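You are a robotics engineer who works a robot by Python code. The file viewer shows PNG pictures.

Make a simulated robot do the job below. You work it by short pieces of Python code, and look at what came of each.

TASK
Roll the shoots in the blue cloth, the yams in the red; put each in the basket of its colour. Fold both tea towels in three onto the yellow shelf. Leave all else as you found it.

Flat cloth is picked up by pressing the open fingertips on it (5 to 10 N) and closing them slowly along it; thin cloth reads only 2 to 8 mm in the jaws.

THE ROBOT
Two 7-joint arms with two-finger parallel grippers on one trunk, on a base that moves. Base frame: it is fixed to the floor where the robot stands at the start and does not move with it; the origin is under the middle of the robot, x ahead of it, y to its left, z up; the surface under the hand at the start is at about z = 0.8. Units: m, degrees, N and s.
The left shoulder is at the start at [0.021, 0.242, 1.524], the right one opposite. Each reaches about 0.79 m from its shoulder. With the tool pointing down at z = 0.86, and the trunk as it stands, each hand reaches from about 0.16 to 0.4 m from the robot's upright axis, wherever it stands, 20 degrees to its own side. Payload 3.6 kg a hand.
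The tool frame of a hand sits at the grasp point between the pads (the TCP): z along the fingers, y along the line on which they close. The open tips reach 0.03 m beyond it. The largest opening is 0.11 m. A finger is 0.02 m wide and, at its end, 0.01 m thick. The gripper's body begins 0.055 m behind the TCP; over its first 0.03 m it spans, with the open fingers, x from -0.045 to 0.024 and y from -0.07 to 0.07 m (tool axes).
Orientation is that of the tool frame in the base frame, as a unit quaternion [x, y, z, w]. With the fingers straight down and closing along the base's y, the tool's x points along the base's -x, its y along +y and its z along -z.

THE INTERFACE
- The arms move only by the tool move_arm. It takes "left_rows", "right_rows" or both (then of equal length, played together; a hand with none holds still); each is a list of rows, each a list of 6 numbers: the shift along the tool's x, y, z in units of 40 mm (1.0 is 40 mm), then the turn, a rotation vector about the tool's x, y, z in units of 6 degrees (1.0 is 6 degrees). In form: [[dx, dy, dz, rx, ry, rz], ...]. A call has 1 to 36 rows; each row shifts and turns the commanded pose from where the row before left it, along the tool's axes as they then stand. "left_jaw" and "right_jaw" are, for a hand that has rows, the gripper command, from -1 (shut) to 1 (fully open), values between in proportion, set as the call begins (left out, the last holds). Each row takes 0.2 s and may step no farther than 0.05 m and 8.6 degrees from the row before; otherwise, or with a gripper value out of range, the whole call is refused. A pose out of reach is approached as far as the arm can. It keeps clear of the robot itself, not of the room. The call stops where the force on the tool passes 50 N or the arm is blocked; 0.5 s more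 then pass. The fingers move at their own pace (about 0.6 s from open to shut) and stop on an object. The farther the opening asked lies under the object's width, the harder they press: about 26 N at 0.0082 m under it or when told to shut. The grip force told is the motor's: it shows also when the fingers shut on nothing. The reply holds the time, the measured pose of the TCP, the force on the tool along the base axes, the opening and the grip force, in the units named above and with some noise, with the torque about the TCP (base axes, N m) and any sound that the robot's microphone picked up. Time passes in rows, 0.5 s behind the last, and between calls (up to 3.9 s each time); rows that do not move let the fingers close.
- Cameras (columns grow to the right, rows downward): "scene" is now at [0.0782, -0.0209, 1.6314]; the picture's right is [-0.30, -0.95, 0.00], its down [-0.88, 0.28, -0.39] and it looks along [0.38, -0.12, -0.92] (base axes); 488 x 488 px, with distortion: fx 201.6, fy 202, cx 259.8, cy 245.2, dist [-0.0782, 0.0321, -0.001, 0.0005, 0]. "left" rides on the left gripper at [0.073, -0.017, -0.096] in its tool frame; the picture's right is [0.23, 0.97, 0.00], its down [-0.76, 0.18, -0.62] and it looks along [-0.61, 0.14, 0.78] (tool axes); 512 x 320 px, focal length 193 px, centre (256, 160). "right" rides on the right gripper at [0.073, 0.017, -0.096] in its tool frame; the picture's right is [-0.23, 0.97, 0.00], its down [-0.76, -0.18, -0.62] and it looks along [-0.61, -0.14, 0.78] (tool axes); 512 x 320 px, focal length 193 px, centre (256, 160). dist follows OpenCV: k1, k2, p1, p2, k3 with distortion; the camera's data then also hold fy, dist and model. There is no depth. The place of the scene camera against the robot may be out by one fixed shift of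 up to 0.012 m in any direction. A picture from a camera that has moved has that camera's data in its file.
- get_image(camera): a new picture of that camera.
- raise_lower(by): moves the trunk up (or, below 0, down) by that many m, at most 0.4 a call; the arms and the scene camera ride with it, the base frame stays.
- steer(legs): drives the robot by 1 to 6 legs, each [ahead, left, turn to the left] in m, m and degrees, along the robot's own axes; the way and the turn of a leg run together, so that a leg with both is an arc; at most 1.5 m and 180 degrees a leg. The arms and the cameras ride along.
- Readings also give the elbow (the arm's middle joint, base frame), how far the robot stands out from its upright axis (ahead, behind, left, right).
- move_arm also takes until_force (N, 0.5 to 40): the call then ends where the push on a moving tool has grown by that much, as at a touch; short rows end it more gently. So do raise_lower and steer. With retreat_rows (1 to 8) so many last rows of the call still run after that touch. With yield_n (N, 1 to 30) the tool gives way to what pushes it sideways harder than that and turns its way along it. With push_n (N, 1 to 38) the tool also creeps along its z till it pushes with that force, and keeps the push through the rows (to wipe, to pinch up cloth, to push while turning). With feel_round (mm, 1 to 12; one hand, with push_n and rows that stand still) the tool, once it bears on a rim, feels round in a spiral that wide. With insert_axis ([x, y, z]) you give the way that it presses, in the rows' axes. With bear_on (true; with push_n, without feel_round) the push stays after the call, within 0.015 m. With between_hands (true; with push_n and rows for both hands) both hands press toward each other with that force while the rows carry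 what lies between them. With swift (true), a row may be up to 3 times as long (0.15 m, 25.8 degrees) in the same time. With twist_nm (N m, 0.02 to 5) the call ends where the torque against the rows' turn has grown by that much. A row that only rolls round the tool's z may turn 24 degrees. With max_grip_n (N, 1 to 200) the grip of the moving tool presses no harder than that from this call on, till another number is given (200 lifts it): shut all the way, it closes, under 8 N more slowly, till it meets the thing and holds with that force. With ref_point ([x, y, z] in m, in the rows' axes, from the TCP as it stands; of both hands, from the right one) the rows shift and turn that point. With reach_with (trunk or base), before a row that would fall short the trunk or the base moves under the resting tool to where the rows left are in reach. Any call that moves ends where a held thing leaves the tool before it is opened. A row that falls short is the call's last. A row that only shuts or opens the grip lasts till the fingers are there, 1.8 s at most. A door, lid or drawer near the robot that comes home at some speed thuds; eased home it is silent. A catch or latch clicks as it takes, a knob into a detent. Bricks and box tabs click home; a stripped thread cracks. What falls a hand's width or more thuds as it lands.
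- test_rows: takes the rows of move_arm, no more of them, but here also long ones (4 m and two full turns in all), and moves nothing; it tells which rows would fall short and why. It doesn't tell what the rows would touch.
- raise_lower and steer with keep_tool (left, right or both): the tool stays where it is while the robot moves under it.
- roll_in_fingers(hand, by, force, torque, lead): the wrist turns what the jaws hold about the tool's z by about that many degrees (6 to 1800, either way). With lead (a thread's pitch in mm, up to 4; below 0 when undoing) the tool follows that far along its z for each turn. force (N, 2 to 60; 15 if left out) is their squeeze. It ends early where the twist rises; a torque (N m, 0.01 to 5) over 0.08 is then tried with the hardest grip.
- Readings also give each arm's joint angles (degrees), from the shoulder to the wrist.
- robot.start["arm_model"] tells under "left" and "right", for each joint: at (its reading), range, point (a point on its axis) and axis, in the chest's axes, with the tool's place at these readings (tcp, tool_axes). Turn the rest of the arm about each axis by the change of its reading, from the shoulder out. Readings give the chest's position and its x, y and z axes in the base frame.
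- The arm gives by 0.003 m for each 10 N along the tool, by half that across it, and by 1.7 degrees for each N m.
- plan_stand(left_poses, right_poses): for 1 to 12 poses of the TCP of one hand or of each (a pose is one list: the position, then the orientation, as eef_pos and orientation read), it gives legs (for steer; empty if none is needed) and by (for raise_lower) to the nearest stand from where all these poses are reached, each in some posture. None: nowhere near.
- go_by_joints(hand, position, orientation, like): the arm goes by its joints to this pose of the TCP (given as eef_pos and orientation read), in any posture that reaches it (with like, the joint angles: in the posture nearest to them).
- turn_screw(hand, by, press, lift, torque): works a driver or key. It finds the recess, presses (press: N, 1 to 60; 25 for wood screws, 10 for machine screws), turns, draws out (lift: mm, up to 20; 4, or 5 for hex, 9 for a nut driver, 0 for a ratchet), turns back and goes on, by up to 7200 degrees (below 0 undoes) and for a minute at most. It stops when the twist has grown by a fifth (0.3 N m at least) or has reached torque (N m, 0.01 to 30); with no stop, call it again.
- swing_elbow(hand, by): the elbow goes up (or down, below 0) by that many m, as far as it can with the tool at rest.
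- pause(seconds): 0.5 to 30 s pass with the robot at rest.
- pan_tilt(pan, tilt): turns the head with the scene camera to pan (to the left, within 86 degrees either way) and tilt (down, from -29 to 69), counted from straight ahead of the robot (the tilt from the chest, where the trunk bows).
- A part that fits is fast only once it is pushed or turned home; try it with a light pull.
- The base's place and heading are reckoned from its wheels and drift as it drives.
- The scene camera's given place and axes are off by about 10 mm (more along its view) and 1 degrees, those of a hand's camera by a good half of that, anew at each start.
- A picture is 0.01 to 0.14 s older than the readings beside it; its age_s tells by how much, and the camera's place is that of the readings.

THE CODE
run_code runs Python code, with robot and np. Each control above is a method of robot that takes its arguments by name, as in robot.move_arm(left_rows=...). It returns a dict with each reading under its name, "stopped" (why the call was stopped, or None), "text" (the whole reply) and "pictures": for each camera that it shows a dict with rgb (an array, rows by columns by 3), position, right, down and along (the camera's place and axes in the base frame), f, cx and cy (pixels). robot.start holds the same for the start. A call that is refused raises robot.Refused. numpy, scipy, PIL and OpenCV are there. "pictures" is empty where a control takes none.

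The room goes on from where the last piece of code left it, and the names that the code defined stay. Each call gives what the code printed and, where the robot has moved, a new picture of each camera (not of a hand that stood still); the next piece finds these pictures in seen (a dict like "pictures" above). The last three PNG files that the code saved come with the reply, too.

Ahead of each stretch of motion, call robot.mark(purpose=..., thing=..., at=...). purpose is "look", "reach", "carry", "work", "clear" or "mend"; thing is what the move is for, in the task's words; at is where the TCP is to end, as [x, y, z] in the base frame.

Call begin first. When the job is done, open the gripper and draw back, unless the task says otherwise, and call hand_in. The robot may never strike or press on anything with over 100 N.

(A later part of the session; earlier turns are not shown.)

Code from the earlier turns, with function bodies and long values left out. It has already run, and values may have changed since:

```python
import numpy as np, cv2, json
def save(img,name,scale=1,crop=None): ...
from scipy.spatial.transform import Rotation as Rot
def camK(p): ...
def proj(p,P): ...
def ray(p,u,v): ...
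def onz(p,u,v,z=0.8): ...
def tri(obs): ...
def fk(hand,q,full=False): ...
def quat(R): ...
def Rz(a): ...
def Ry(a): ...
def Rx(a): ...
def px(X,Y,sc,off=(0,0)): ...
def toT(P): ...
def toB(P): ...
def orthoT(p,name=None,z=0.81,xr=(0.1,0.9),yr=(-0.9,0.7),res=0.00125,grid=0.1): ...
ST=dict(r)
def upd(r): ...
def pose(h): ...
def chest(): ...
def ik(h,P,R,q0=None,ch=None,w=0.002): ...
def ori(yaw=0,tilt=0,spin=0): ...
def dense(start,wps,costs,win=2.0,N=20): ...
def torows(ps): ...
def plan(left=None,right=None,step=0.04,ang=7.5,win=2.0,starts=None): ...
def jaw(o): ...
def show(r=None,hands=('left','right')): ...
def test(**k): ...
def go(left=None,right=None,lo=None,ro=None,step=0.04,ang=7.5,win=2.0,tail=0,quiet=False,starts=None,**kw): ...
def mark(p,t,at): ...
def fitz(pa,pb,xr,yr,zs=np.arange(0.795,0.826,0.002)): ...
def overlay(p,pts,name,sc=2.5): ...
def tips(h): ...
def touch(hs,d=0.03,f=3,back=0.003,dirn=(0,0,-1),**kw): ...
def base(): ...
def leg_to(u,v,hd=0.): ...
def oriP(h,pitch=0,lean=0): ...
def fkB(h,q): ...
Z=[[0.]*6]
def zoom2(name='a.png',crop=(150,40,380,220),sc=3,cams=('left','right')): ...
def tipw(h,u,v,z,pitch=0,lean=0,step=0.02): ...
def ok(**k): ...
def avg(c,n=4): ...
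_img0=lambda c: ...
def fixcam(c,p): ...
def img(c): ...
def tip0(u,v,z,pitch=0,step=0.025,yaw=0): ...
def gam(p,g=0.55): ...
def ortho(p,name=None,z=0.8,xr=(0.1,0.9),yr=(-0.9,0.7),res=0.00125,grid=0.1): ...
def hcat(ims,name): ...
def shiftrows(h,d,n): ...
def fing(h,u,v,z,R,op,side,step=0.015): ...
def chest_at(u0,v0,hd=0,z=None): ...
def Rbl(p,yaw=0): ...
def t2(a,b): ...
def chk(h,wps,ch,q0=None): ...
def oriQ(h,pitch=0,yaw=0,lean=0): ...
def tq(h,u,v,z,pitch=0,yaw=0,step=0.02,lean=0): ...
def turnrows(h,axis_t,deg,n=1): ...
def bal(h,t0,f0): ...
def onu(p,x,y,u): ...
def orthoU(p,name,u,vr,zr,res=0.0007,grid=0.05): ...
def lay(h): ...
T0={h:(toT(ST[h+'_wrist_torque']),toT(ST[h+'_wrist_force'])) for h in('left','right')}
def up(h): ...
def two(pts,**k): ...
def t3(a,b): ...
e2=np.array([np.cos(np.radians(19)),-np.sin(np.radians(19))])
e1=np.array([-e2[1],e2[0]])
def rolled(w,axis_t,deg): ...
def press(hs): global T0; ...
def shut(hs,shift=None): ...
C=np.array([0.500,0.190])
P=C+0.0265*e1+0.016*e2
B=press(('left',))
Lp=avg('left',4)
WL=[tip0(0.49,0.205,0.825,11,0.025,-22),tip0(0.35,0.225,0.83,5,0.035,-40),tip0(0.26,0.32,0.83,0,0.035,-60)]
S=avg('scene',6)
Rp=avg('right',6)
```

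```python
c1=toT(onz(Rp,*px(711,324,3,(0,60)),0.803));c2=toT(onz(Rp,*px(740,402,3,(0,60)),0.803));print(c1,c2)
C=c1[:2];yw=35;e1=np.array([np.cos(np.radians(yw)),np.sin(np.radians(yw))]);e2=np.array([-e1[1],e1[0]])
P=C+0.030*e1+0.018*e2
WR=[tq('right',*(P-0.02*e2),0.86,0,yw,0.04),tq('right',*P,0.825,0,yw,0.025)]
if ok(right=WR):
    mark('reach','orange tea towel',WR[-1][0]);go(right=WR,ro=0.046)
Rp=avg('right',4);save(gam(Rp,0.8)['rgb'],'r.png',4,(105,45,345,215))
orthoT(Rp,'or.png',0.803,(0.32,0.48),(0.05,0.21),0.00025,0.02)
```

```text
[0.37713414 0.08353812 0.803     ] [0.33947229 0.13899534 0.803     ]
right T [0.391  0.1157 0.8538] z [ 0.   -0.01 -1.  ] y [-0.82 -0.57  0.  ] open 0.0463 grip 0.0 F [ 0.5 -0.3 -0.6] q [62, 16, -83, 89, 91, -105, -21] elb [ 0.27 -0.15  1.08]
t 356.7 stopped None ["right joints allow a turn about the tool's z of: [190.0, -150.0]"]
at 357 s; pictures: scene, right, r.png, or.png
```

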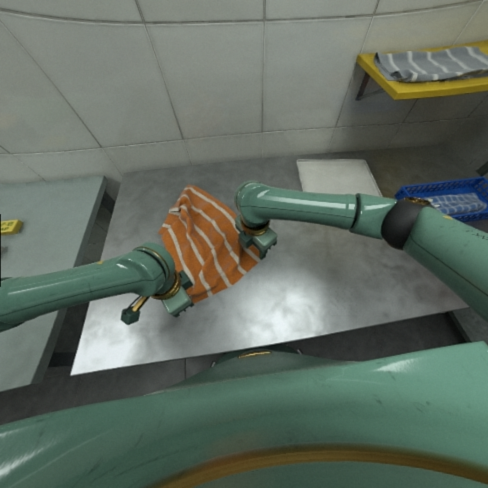

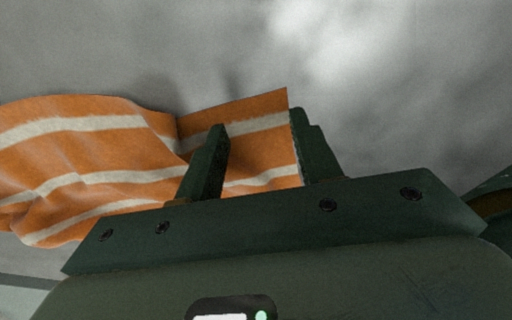

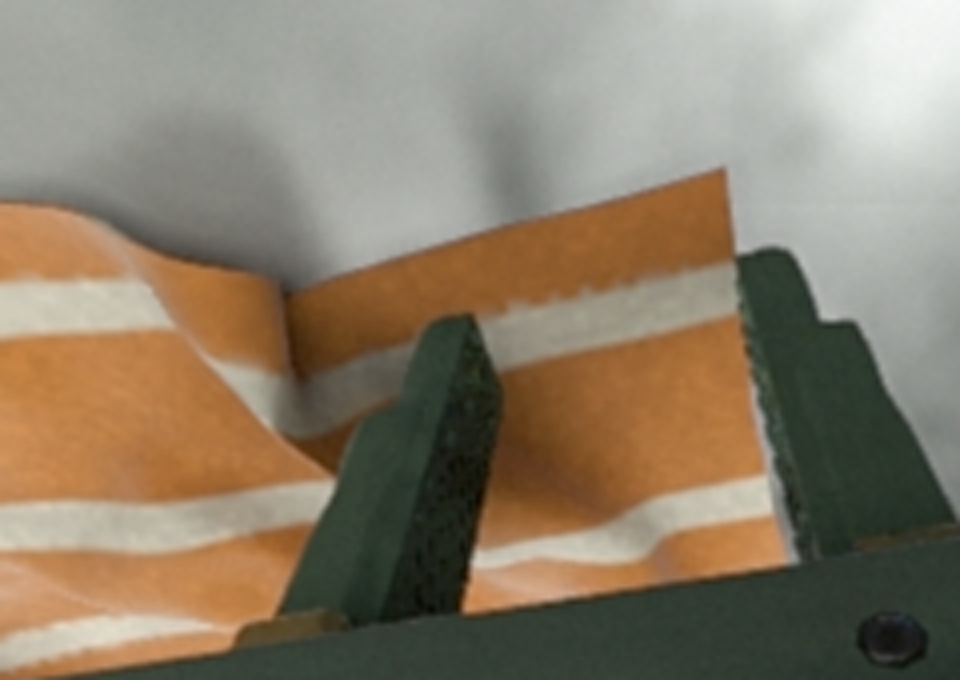

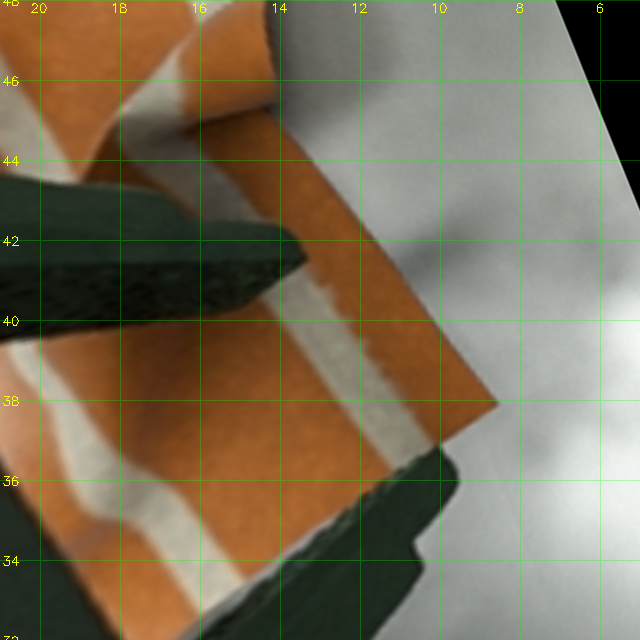

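```python
C=np.array([0.379,0.0855]);P=C+0.031*e1+0.017*e2
go(right=[tq('right',*P,0.807,0,yw,0.015)],quiet=True,win=1)
B=press(('right',))
if abs(B['right'][0])<0.019 and B['right'][1]>5: shut(('right',),{'right':np.r_[0.012*e1,0]})
Rp=avg('right',4);save(gam(Rp,0.8)['rgb'],'r.png',4,(105,45,345,215))
```

```text
right T [0.3956 0.1176 0.8313] z [ 0.  0. -1.] y [-0.82 -0.58 -0.  ] open 0.0452 grip 0.0 F [1.6 0.4 7.3] q [60, 15, -83, 84, 87, -101, -25] elb [ 0.27 -0.14  1.07]
t 359.2 stopped None ["right joints allow a turn about the tool's z of: [200.0, -140.0]"]
{'right': (-0.0111, 7.8)}
right T [0.4051 0.124  0.8313] z [ 0.  0. -1.] y [-0.82 -0.57  0.  ] open 0.0027 grip 18.3 F [-1.7 -1.6  9.3] q [61, 13, -82, 81, 88, -101, -27] elb [ 0.27 -0.13  1.07]
t 360.8 stopped None ["right joints allow a turn about the tool's z of: [200.0, -140.0]"]
at 361 s; pictures: scene, right, r.png
```

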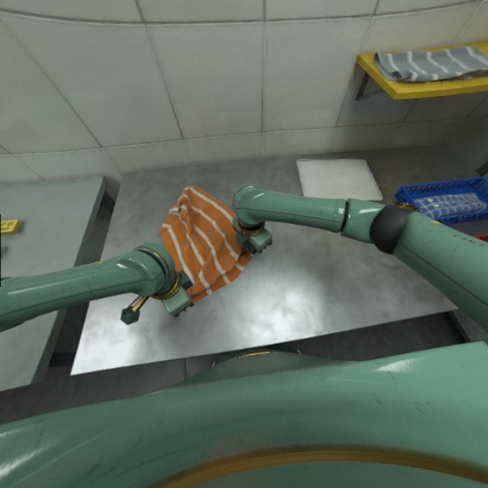

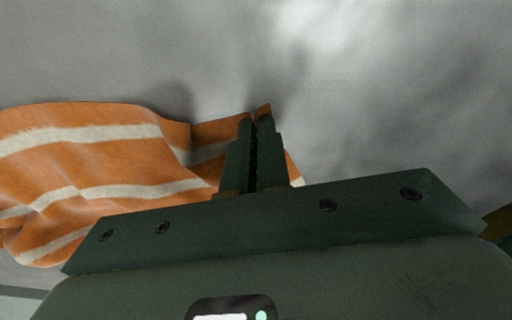

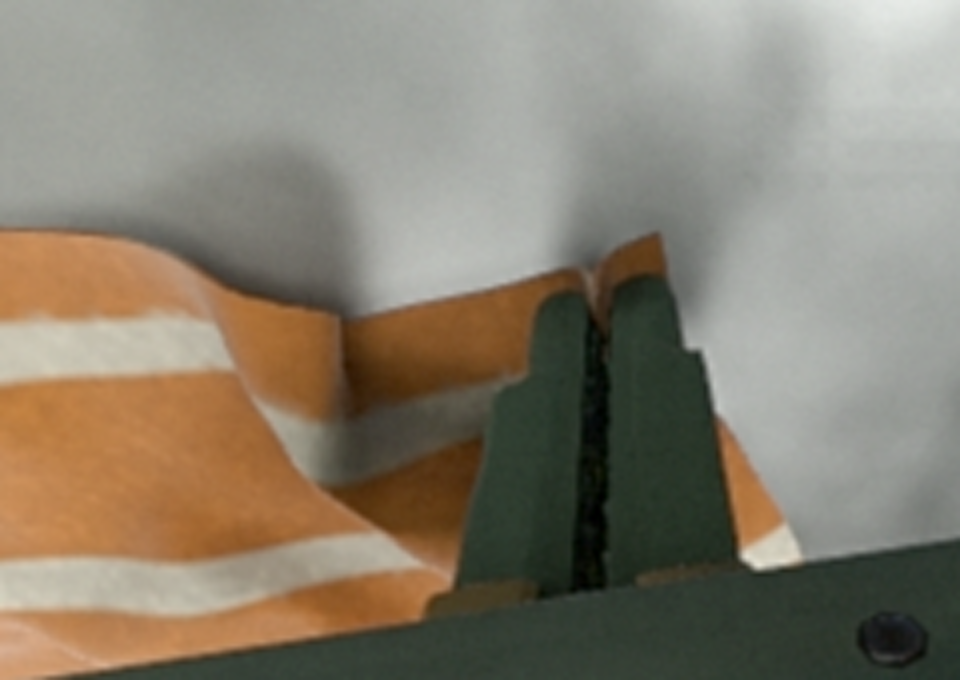

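```python
def pair(u,v,z,pitch,yaw,hw,step,dz=0,du=0):
    n=np.array([-np.sin(np.radians(yaw)),np.cos(np.radians(yaw))])
    return tq('left',u+hw*n[0]+du,v+hw*n[1],z+dz,pitch,yaw,step),tq('right',u-hw*n[0],v-hw*n[1],z,pitch,yaw,step)
def pairs(L):
    W=[pair(*x) for x in L];return dict(left=[w[0] for w in W],right=[w[1] for w in W])
W=pairs([(0.345,0.22,0.90,5,28,0.1225,0.035),(0.41,0.19,1.10,30,10,0.1225,0.045,-0.02),(0.45,0.158,1.28,48,0,0.1225,0.045,-0.04)])
if ok(**W):
    mark('carry','orange tea towel',W['left'][-1][0]);go(**W,tail=2)
S=avg('scene',4);orthoU(gam(S,0.8),'o.png',0.455,(-0.05,0.37),(0.8,1.33))
Lp=img('left');Rp=img('right')
save(gam(Lp,0.7)['rgb'],'l.png',4,(80,0,300,220));save(gam(Rp,0.7)['rgb'],'r.png',4,(220,0,440,220))
```

```text
left T [0.4286 0.2789 1.2595] z [ 0.74 -0.   -0.67] y [ 0.67 -0.01  0.74] open 0.0048 grip 19.4 F [ 0.  -1.6  0.7] q [102, 34, -66, 126, 112, -136, 41] elb [0.29 0.55 1.28]
right T [0.4279 0.0338 1.2968] z [ 0.74 -0.   -0.67] y [-0.67  0.01 -0.74] open 0.0027 grip 18.5 F [ 0.3 -0.4 -0.9] q [113, 34, -72, 121, 114, -128, 36] elb [ 0.27 -0.24  1.34]
t 364.3 stopped None ["left joints allow a turn about the tool's z of: [220.0, -140.0]", "right joints allow a turn about the tool's z of: [140.0, -220.0]"]
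at 365 s; pictures: scene, right, left, o.png, l.png, r.png
```

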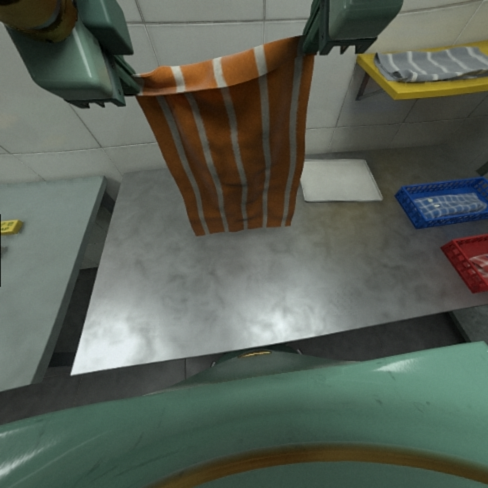

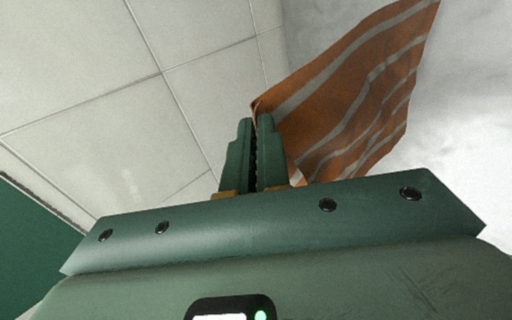

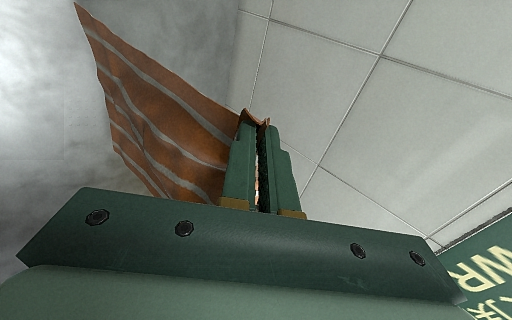

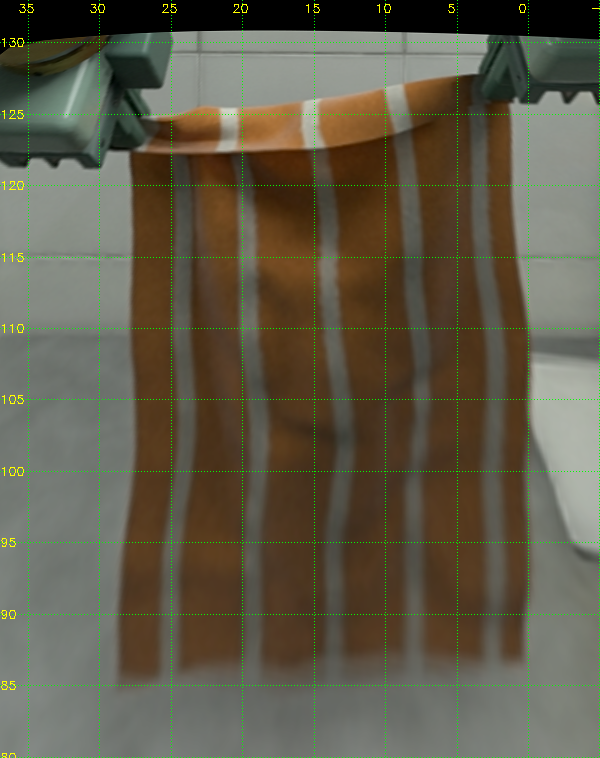

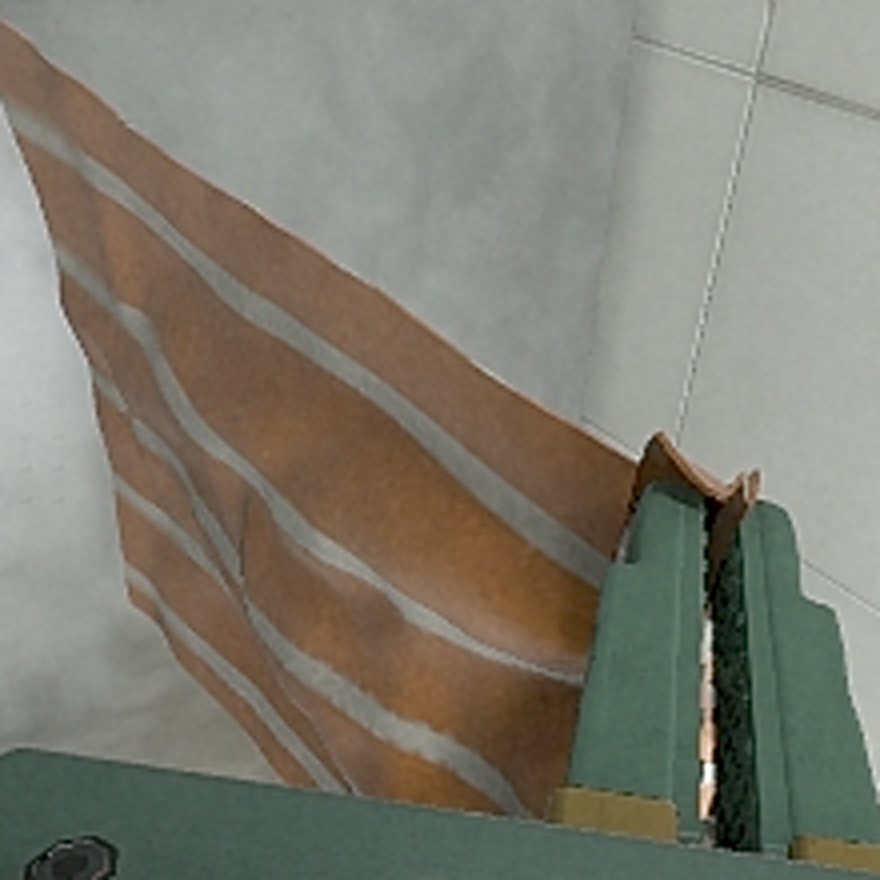

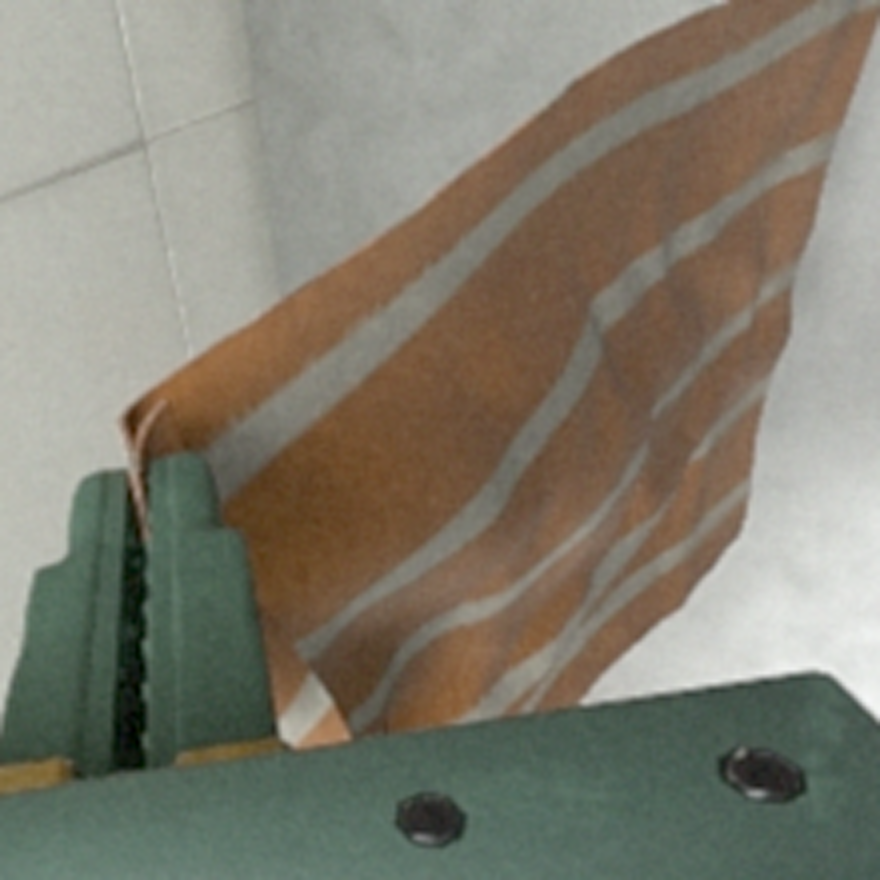

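```python
mark('carry','orange tea towel',(0.30,0.18,1.26))
r=upd(robot.steer(legs=[leg_to(-0.165,0.05,0)]));print(base())
vc=0.05
W=pairs([(0.53,vc,1.255,48,0,0.1225,0.04,-0.03),(0.385,vc,1.13,38,0,0.1225,0.026,-0.03),(0.165,vc,0.90,8,0,0.1225,0.03,-0.015,0.015),(0.078,vc,0.815,0,0,0.1225,0.025,0,0.028)])
if ok(**W):
    mark('carry','orange tea towel',W['left'][-1][0]);go(**W)
S=avg('scene',4);orthoT(S,'o.png',0.803,(0.02,0.62),(-0.21,0.31),0.0007,0.05)
```

```text
(array([-0.1693,  0.0439]), -0.1)
left T [0.107  0.1737 0.8446] z [ 0. -0. -1.] y [ 1. -0.  0.] open 0.0046 grip 18.5 F [-0.6 -0.3 -0.1] q [42, 38, -80, 126, 81, -115, 31] elb [0.05 0.46 1.04]
right T [ 0.0792 -0.0711  0.8452] z [ 0.  0. -1.] y [-1.  0.  0.] open 0.0027 grip 18.3 F [ 0.8 -0.5 -0.6] q [53, 37, -95, 130, 79, -108, 39] elb [ 0.08 -0.36  1.06]
t 373.8 stopped None ["left joints allow a turn about the tool's z of: [200.0, -140.0]", "right joints allow a turn about the tool's z of: [130.0, -220.0]"]
at 374 s; pictures: scene, right, left, o.png
```

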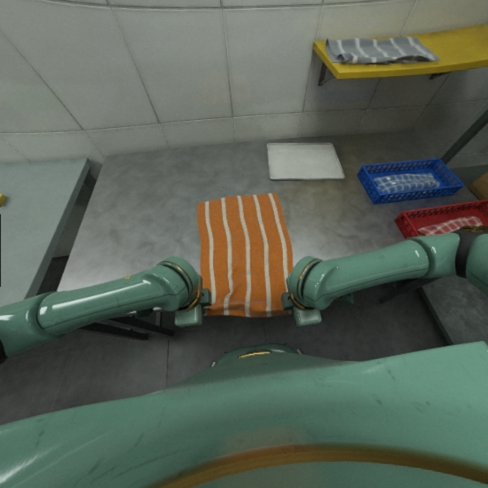

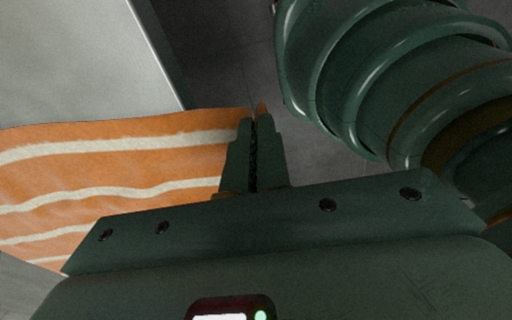

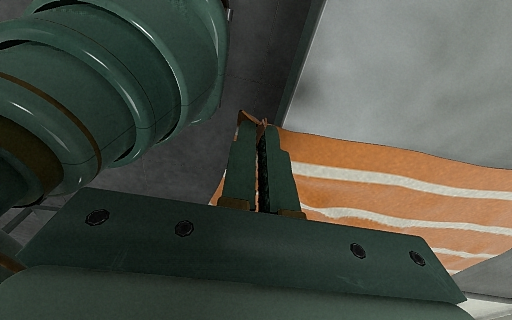

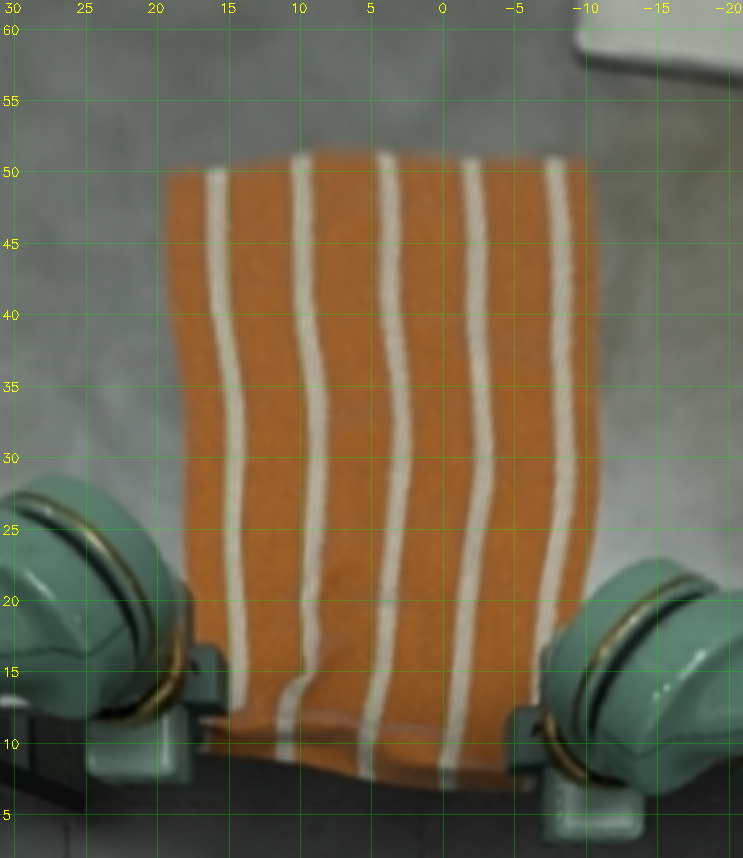

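```python
WL=[tq('left',0.104,0.174,0.822,0,0,0.006),tq('left',0.110,0.173,0.855,0,0,0.025),tq('left',0.182,0.165,0.86,0,0,0.03)]
WR=[tq('right',0.077,-0.071,0.822,0,0,0.006),tq('right',0.083,-0.072,0.855,0,0,0.025),tq('right',0.188,-0.082,0.86,0,-2,0.03)]
mark('reach','orange tea towel',WL[-1][0])
go(left=WL,right=WR,lo=0.046,ro=0.046,win=1.5,tail=1)
S=avg('scene',6);Lp=avg('left',6);Rp=avg('right',6)
save(gam(S,0.7)['rgb'],'s.png',5,(160,180,340,360))
orthoT(gam(Lp,0.8),'ol.png',0.803,(0.08,0.56),(0.02,0.26),0.0005,0.02)
orthoT(gam(Rp,0.8),'or.png',0.803,(0.08,0.56),(-0.18,0.06),0.0005,0.02)
```

```text
left T [0.1822 0.1647 0.8896] z [-0. -0. -1.] y [ 1. -0. -0.] open 0.0459 grip 0.1 F [-0.8 -0.3 -0.1] q [52, 34, -74, 118, 95, -119, 28] elb [0.09 0.44 1.06]
right T [ 0.1875 -0.082   0.8897] z [-0.  0. -1.] y [-1.    0.03  0.  ] open 0.0456 grip 0.1 F [ 0.4 -0.2 -0.8] q [64, 37, -86, 118, 94, -106, 26] elb [ 0.11 -0.36  1.11]
t 376.3 stopped None ["left joints allow a turn about the tool's z of: [200.0, -140.0]", "right joints allow a turn about the tool's z of: [140.0, -200.0]"]
at 377 s; pictures: scene, right, left, s.png, ol.png, or.png
```

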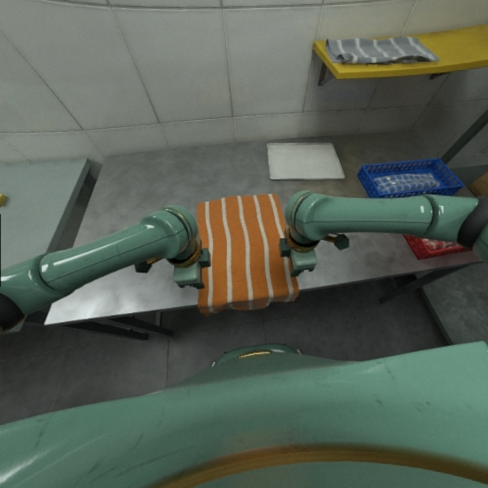

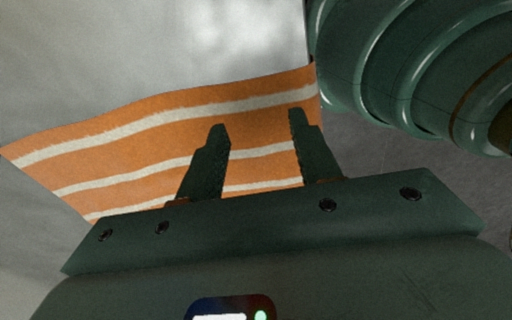

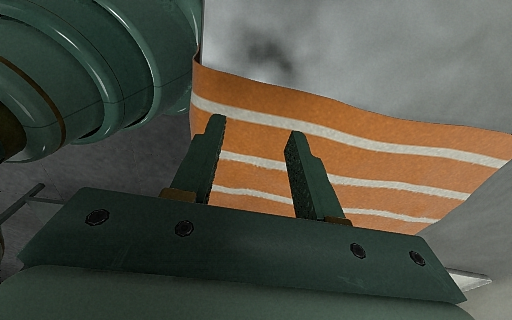

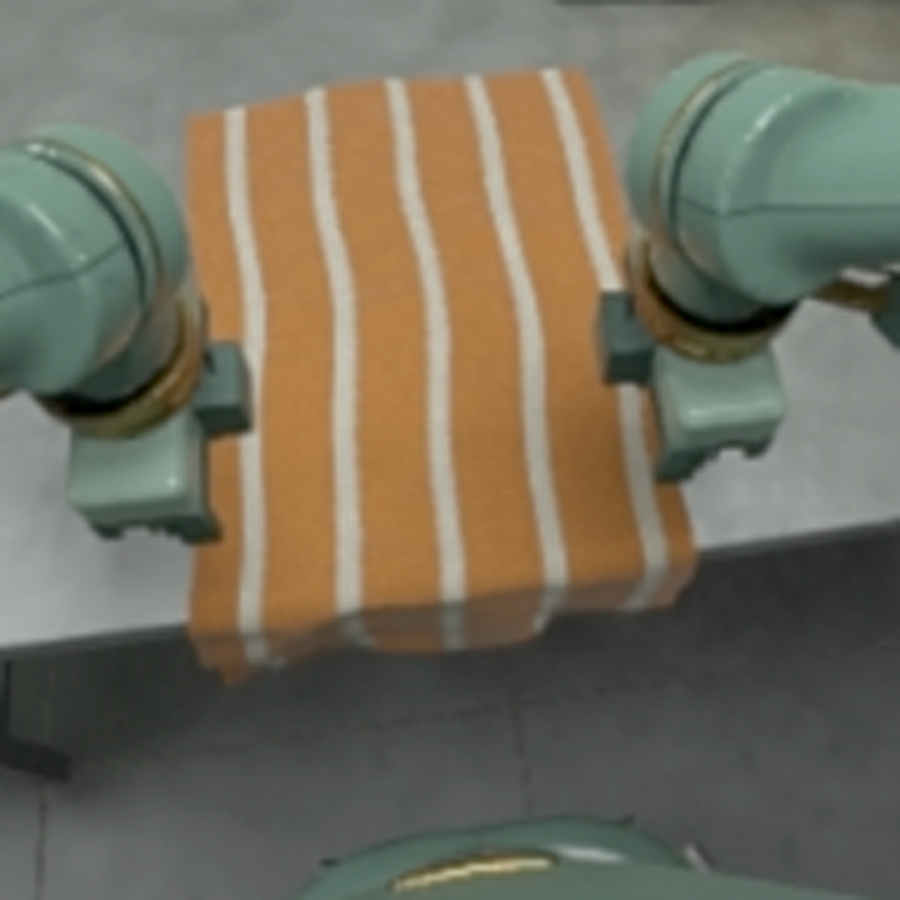

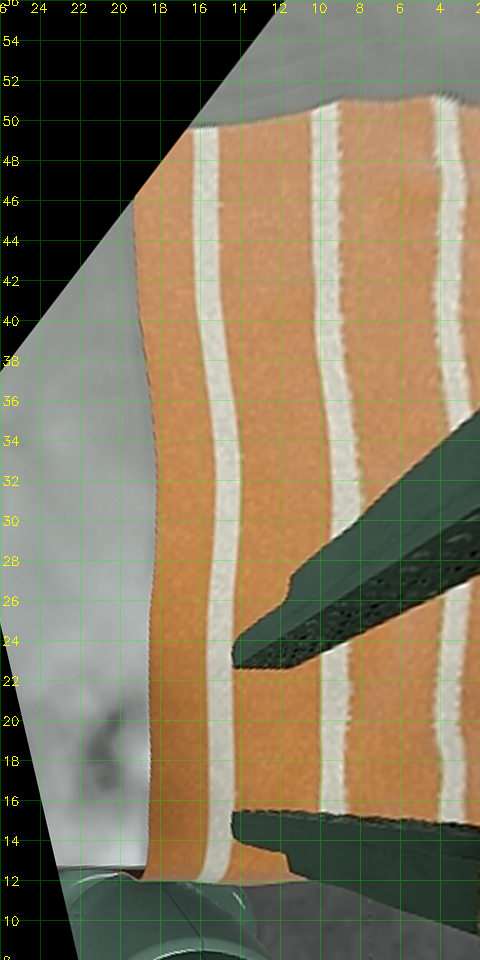

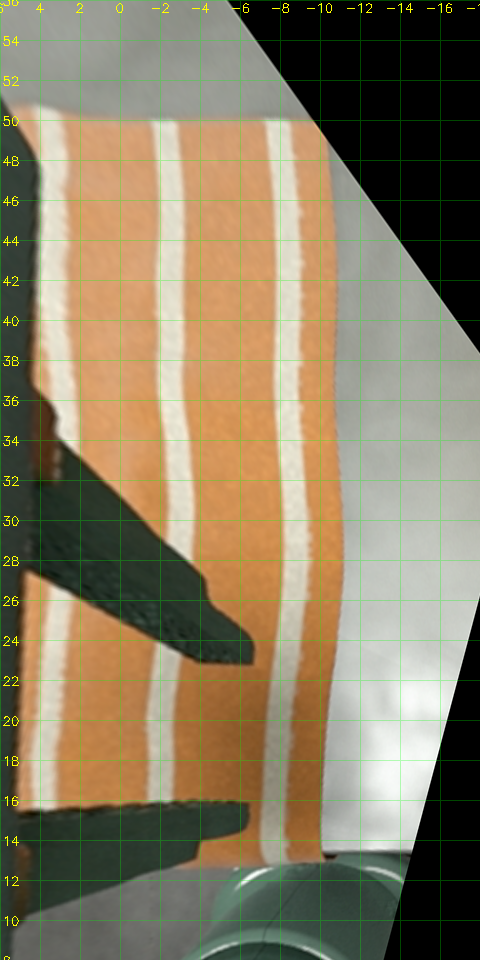

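```python
WL=[tq('left',0.178,0.170,0.807,0,0,0.02)];WR=[tq('right',0.184,-0.088,0.807,0,-1,0.02)]
mark('reach','orange tea towel',WL[-1][0])
go(left=WL,right=WR,quiet=True)
B=press(('left','right'))
if all(abs(b[0])<0.019 and b[1]>5 for b in B.values()): shut(('left','right'))
save(gam(avg('left'),0.8)['rgb'],'l.png',4,(145,35,385,195));save(gam(avg('right'),0.8)['rgb'],'r.png',4,(125,35,365,195))
```

```text
left T [0.1777 0.1698 0.8318] z [-0. -0. -1.] y [ 1. -0. -0.] open 0.0456 grip 0.0 F [-0.5  0.7  7.2] q [45, 34, -74, 112, 83, -111, 18] elb [0.07 0.44 1.04]
right T [ 0.1835 -0.0885  0.8313] z [ 0. -0. -1.] y [-1.    0.02 -0.  ] open 0.0455 grip 0.1 F [-1.4 -1.7  9.5] q [56, 37, -86, 112, 83, -100, 18] elb [ 0.09 -0.36  1.07]
t 379.5 stopped None ["left joints allow a turn about the tool's z of: [190.0, -180.0]", "right joints allow a turn about the tool's z of: [150.0, -190.0]"]
{'left': (-0.0117, 7.1), 'right': (0.0021, 10.2)}
left T [0.1777 0.1694 0.8317] z [ 0. -0. -1.] y [1. 0. 0.] open 0.0025 grip 25.8 F [-0.6  0.2  9.1] q [45, 34, -74, 112, 83, -111, 18] elb [0.07 0.44 1.04]
right T [ 0.1825 -0.0877  0.8314] z [ 0. -0. -1.] y [-1.    0.03 -0.  ] open 0.0025 grip 25.9 F [-0.4 -1.1  8.3] q [56, 37, -86, 112, 83, -100, 19] elb [ 0.09 -0.36  1.07]
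t 382.5 stopped None ["left joints allow a turn about the tool's z of: [190.0, -180.0]", "right joints allow a turn about the tool's z of: [150.0, -190.0]"]
at 383 s; pictures: scene, right, left, l.png, r.png
```

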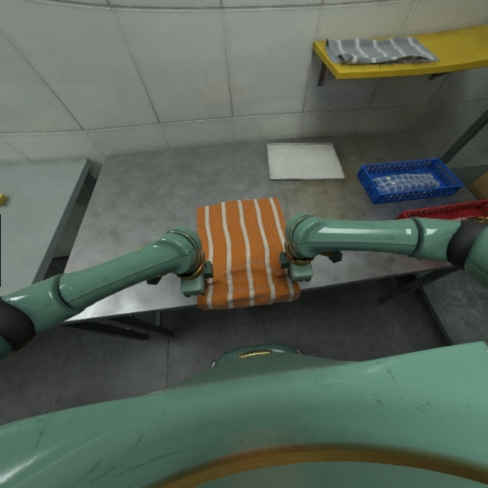

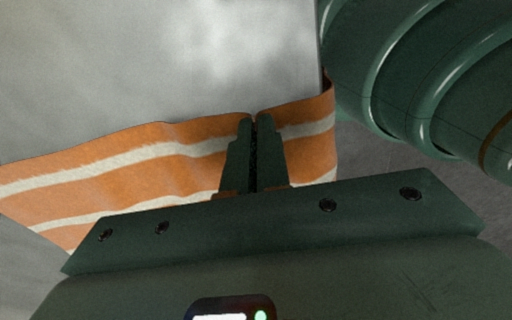

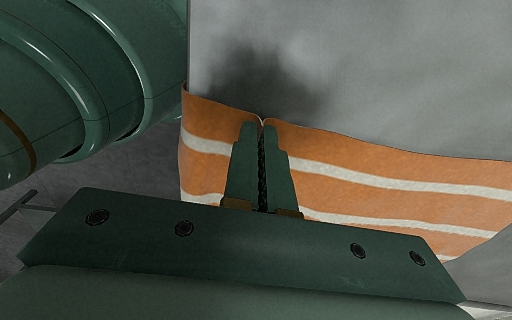

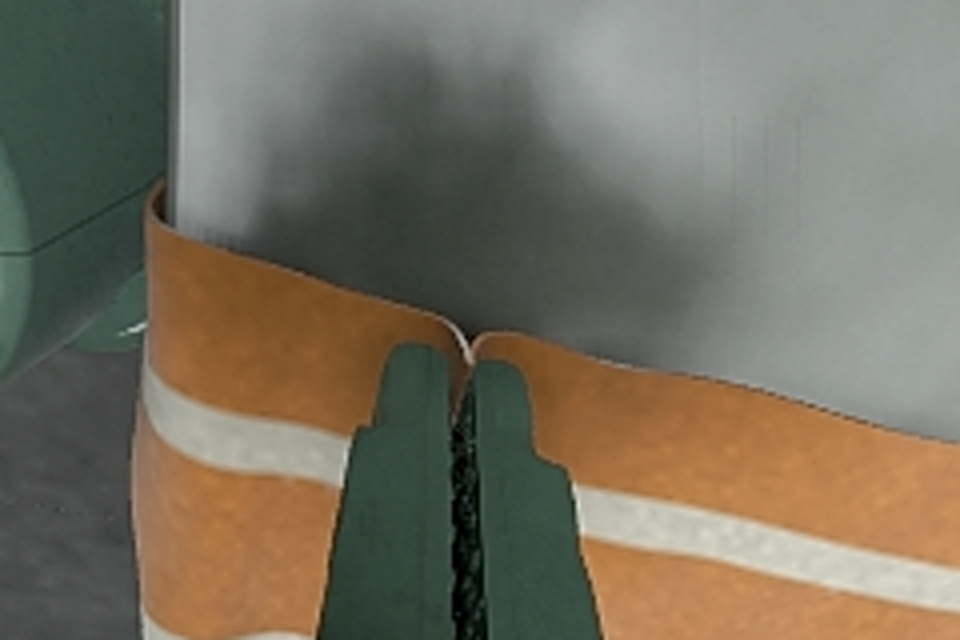

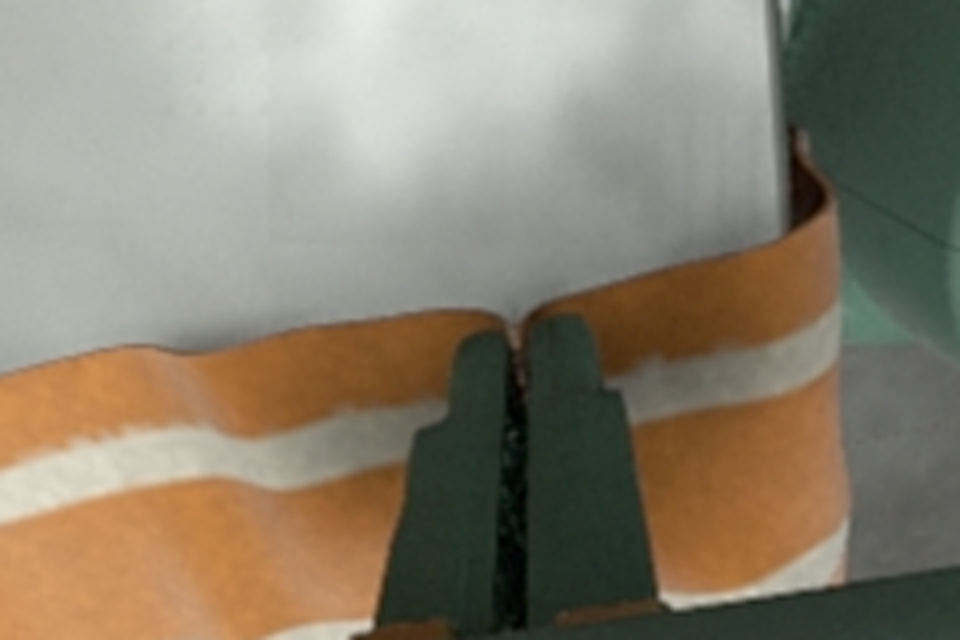

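```python
S=avg('scene',6);save(gam(S,0.6)['rgb'],'s.png',6,(368,60,488,260))
def moved(p,u0,v0,hd):
    (a,b),h=base();Rr=Rz(hd-h);q=dict(p)
    q['position']=toB([u0,v0,0])+Rr@(np.array(p['position'])-toB([a,b,0]))
    for k in('right','down','along'):q[k]=Rr@np.array(p[k])
    return q
S2=moved(S,-0.0103,-0.4461,0.4);print(toT(S2['position']))
def plan2(obs):
    A=np.zeros((2,2));b=np.zeros(2)
    for p,x,y in obs:
        c,r=ray(p,x,y);c=toT(c)[:2];r=toT(r)[:2];r/=np.linalg.norm(r);M=np.eye(2)-np.outer(r,r);A+=M;b+=M@c
    return np.linalg.solve(A,b)
pp=plan2([(S,441,160),(S,487,102),(S2,363,205),(S2,440,90)]);print('post',pp)
def onv(p,x,y,v):
    c,r=ray(p,x,y);c=toT(c);r=toT(r);return (c+r*(v-c[1])/r[1]).round(3)
for x,y in[(363,205),(440,345),(437,95),(440,82),(488,135),(470,57),(447,60),(400,221),(457,319)]: print((x,y),onv(S2,x,y,pp[1]+0.015))
print(ST['stands out'])
```

```text
[ 0.1247146  -0.45589728  1.3605    ]
post [ 0.832051   -1.17268407]
(363, 205) [ 0.82  -1.158  0.478]
(440, 345) [ 0.07  -1.158  0.517]
(437, 95) [ 0.81  -1.158  1.047]
(440, 82) [ 0.832 -1.158  1.074]
(488, 135) [ 0.572 -1.158  1.045]
(470, 57) [ 0.792 -1.158  1.139]
(447, 60) [ 0.861 -1.158  1.117]
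(400, 221) [ 0.574 -1.158  0.648]
(457, 319) [ 0.146 -1.158  0.646]
[0.4, 0.33, 0.46, 0.47]
at 383 s; pictures: s.png
```

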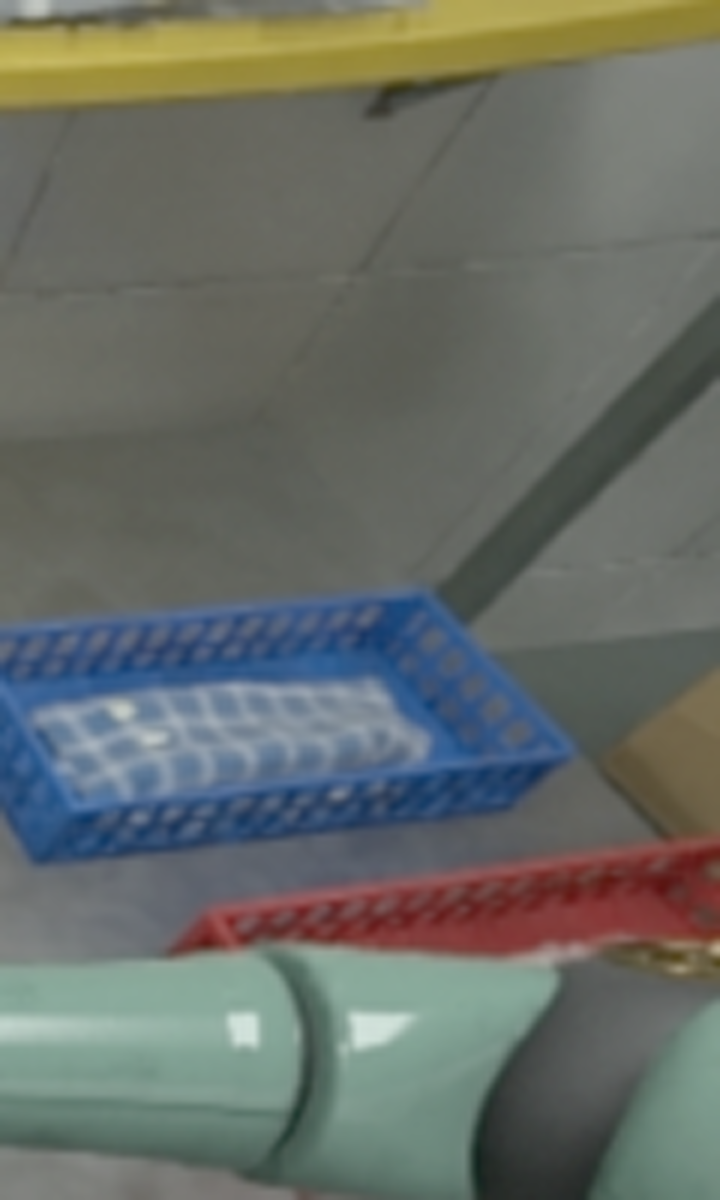

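```python
hw=0.130
W=pairs([(0.205,0.041,0.90,5,0,hw,0.035),(0.29,0.035,1.09,32,0,hw,0.045),(0.33,0.02,1.24,57,0,hw,0.045)])
if ok(**W):
    mark('carry','orange tea towel',W['left'][-1][0]);go(**W,tail=2)
S=avg('scene',4);orthoU(gam(S,0.7),'o.png',0.33,(-0.18,0.22),(0.85,1.3),0.0006,0.05)
ch=chest_at(-0.012,-0.53,-8);vc=-0.722
for h,s in(('left',1),('right',-1)):
    w=[tq(h,0.52,-0.66+s*hw,1.40,68,-4),tq(h,0.605,vc+s*hw,1.465,75),tq(h,0.70,vc+s*hw,1.37,80),tq(h,0.785,vc+s*hw,1.283,84),tq(h,0.71,vc+s*hw,1.21,72),tq(h,0.648,vc+s*hw,1.161,68),tq(h,0.55,vc+s*hw,1.18,62)]
    chk(h,w,ch)
```

```text
left T [0.305  0.1485 1.2537] z [ 0.84 -0.   -0.55] y [ 0.55 -0.    0.84] open 0.0024 grip 25.9 F [ 0.6 -2.1  1.2] q [97, 30, -66, 129, 100, -141, 45] elb [0.17 0.42 1.26]
right T [ 0.3079 -0.1102  1.2523] z [ 0.84  0.   -0.55] y [-0.55 -0.   -0.84] open 0.0025 grip 26.1 F [ 0.5 -0.6 -0.6] q [100, 43, -69, 132, 95, -125, 32] elb [ 0.13 -0.39  1.27]
t 385.6 stopped None ["left joints allow a turn about the tool's z of: [220.0, -130.0]", "right joints allow a turn about the tool's z of: [140.0, -210.0]"]
left [ 0.492 -0.528  1.411] err 0.0 0.0 q [113, 18, -62, 107, 101, -145, 38] elb [ 0.37 -0.27  1.35]
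left [ 0.576 -0.592  1.473] err 0.0 0.0 q [120, 4, -69, 74, 73, -116, 12] elb [ 0.35 -0.34  1.38]
left [ 0.67  -0.592  1.375] err 0.0 0.0 q [110, 6, -80, 69, 52, -92, 9] elb [ 0.38 -0.34  1.33]
left [ 0.755 -0.592  1.286] err 0.0 0.0 q [103, -1, -91, 47, 34, -66, 9] elb [ 0.38 -0.37  1.28]
left [ 0.681 -0.592  1.219] err 0.0 0.0 q [99, 8, -88, 73, 48, -89, 18] elb [ 0.39 -0.33  1.26]
left [ 0.62  -0.592  1.172] err 0.0 0.0 q [94, 12, -88, 89, 53, -104, 29] elb [ 0.39 -0.31  1.24]
left [ 0.524 -0.592  1.194] err 0.0 0.0 q [102, 12, -89, 106, 79, -126, 50] elb [ 0.39 -0.3   1.28]
right [ 0.492 -0.788  1.411] err 0.0 0.0 q [107, 40, -56, 111, 89, -114, 2] elb [ 0.23 -0.99  1.31]
right [ 0.576 -0.852  1.473] err 0.0 0.0 q [107, 37, -51, 86, 77, -89, -31] elb [ 0.24 -0.98  1.31]
right [ 0.67  -0.852  1.375] err 0.0 0.0 q [95, 32, -55, 77, 55, -63, -38] elb [ 0.26 -0.96  1.25]
right [ 0.755 -0.852  1.286] err 0.0 0.0 q [90, 22, -59, 52, 39, -34, -46] elb [ 0.29 -0.91  1.23]
right [ 0.681 -0.852  1.219] err 0.0 0.0 q [82, 35, -60, 80, 47, -56, -34] elb [ 0.25 -0.97  1.19]
right [ 0.62  -0.852  1.172] err 0.0 0.0 q [75, 44, -60, 97, 47, -63, -24] elb [ 0.21 -1.01  1.17]
right [ 0.524 -0.852  1.194] err 0.0 0.0 q [77, 57, -60, 119, 63, -79, -14] elb [ 0.16 -1.05  1.2 ]
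at 386 s; pictures: scene, right, left, o.png
```

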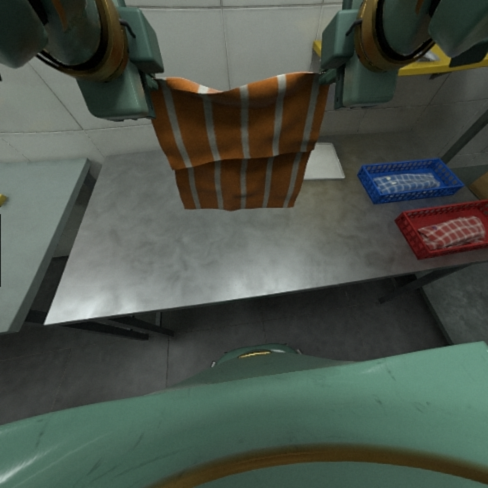

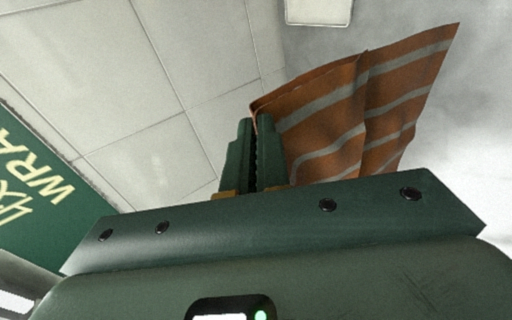

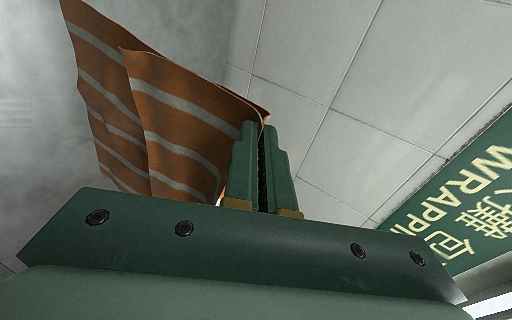

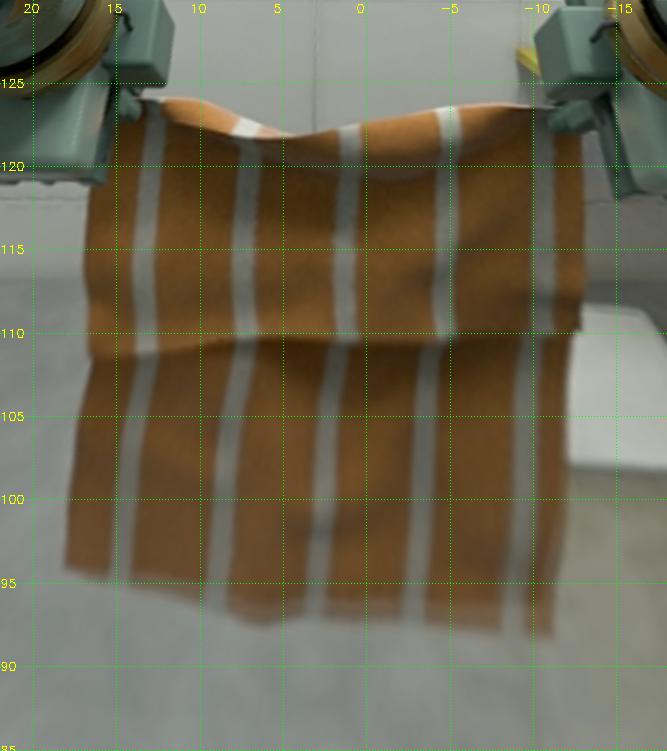

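```python
mark('carry','orange tea towel',(0.47,-0.49,1.254))
r=upd(robot.steer(legs=[leg_to(-0.015,-0.525,-8)]));show(r);print(base())
S=avg('scene',4);save(S['rgb'],'s.png',2)
```

```text
left T [ 0.4661 -0.4987  1.2532] z [ 0.83 -0.12 -0.55] y [ 0.54 -0.08  0.84] open 0.0024 grip 25.7 F [ 0.3 -2.2  1. ] q [97, 30, -66, 128, 100, -140, 45] elb [ 0.38 -0.21  1.26]
right T [ 0.4314 -0.7546  1.253 ] z [ 0.83 -0.12 -0.55] y [-0.55  0.08 -0.83] open 0.0025 grip 26.5 F [ 0.4 -1.  -0.6] q [100, 43, -69, 132, 95, -125, 32] elb [ 0.22 -1.    1.27]
t 389.5 stopped None []
(array([-0.0127, -0.5326]), -8.2)
at 390 s; pictures: scene, right, left, s.png
```

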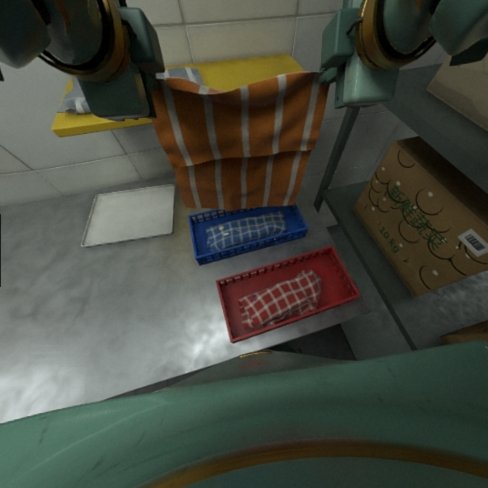

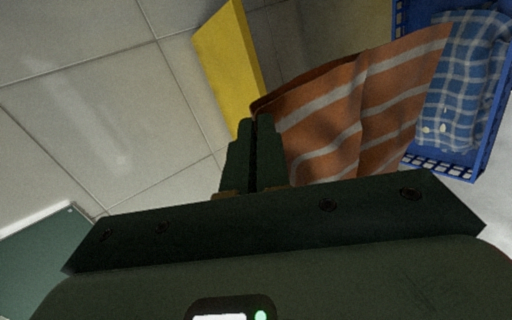

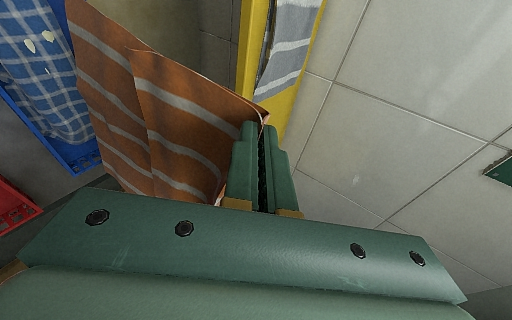

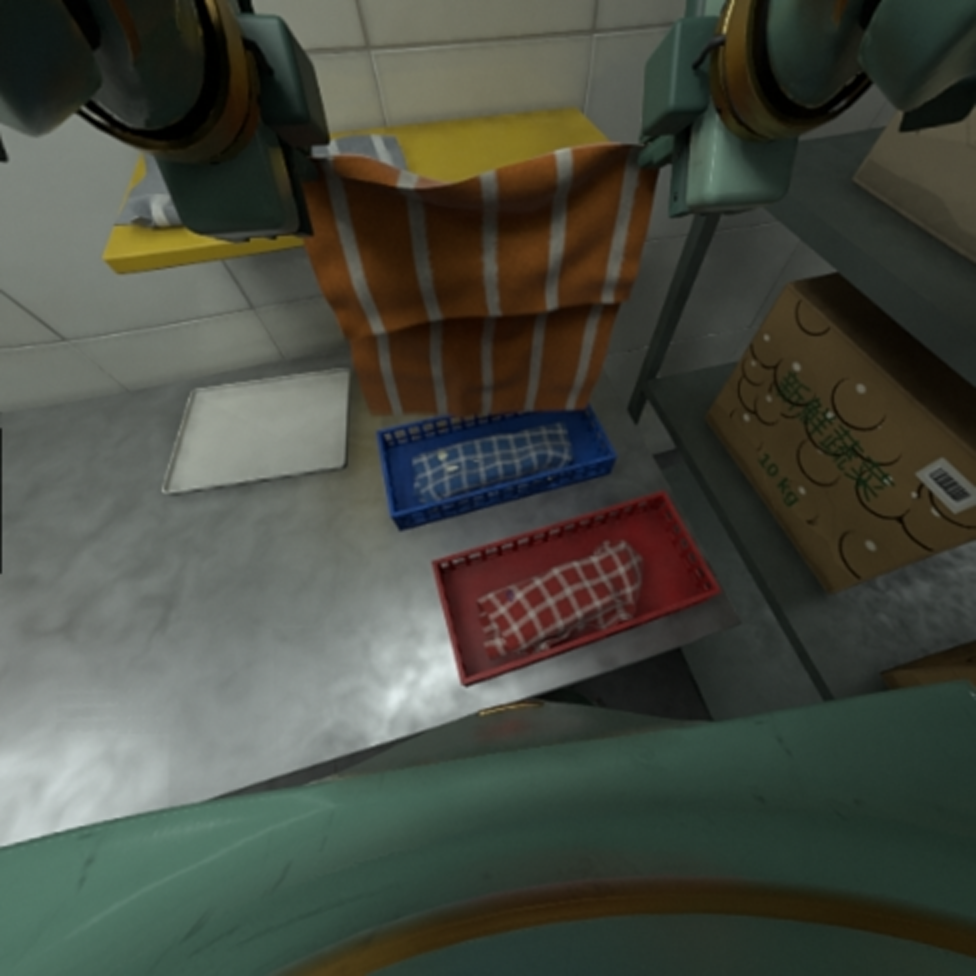

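```python
Lp=avg('left',4);Rp=avg('right',4)
orthoT(Lp,'ol.png',1.141,(0.56,0.9),(-0.75,-0.35),0.0005,0.02)
orthoT(gam(Rp,0.7),'or.png',1.141,(0.56,0.9),(-0.95,-0.55),0.0005,0.02)
print([toT(onz(S,x/2,y/2,1.14)).round(3) for x,y in[(578,108),(103,258),(397,140),(408,168),(305,238)]])
```

```text
[array([ 0.864, -0.874,  1.14 ]), array([ 0.617, -0.269,  1.14 ]), array([ 0.822, -0.591,  1.14 ]), array([ 0.729, -0.593,  1.14 ]), array([ 0.596, -0.466,  1.14 ])]
at 391 s; pictures: ol.png, or.png
```

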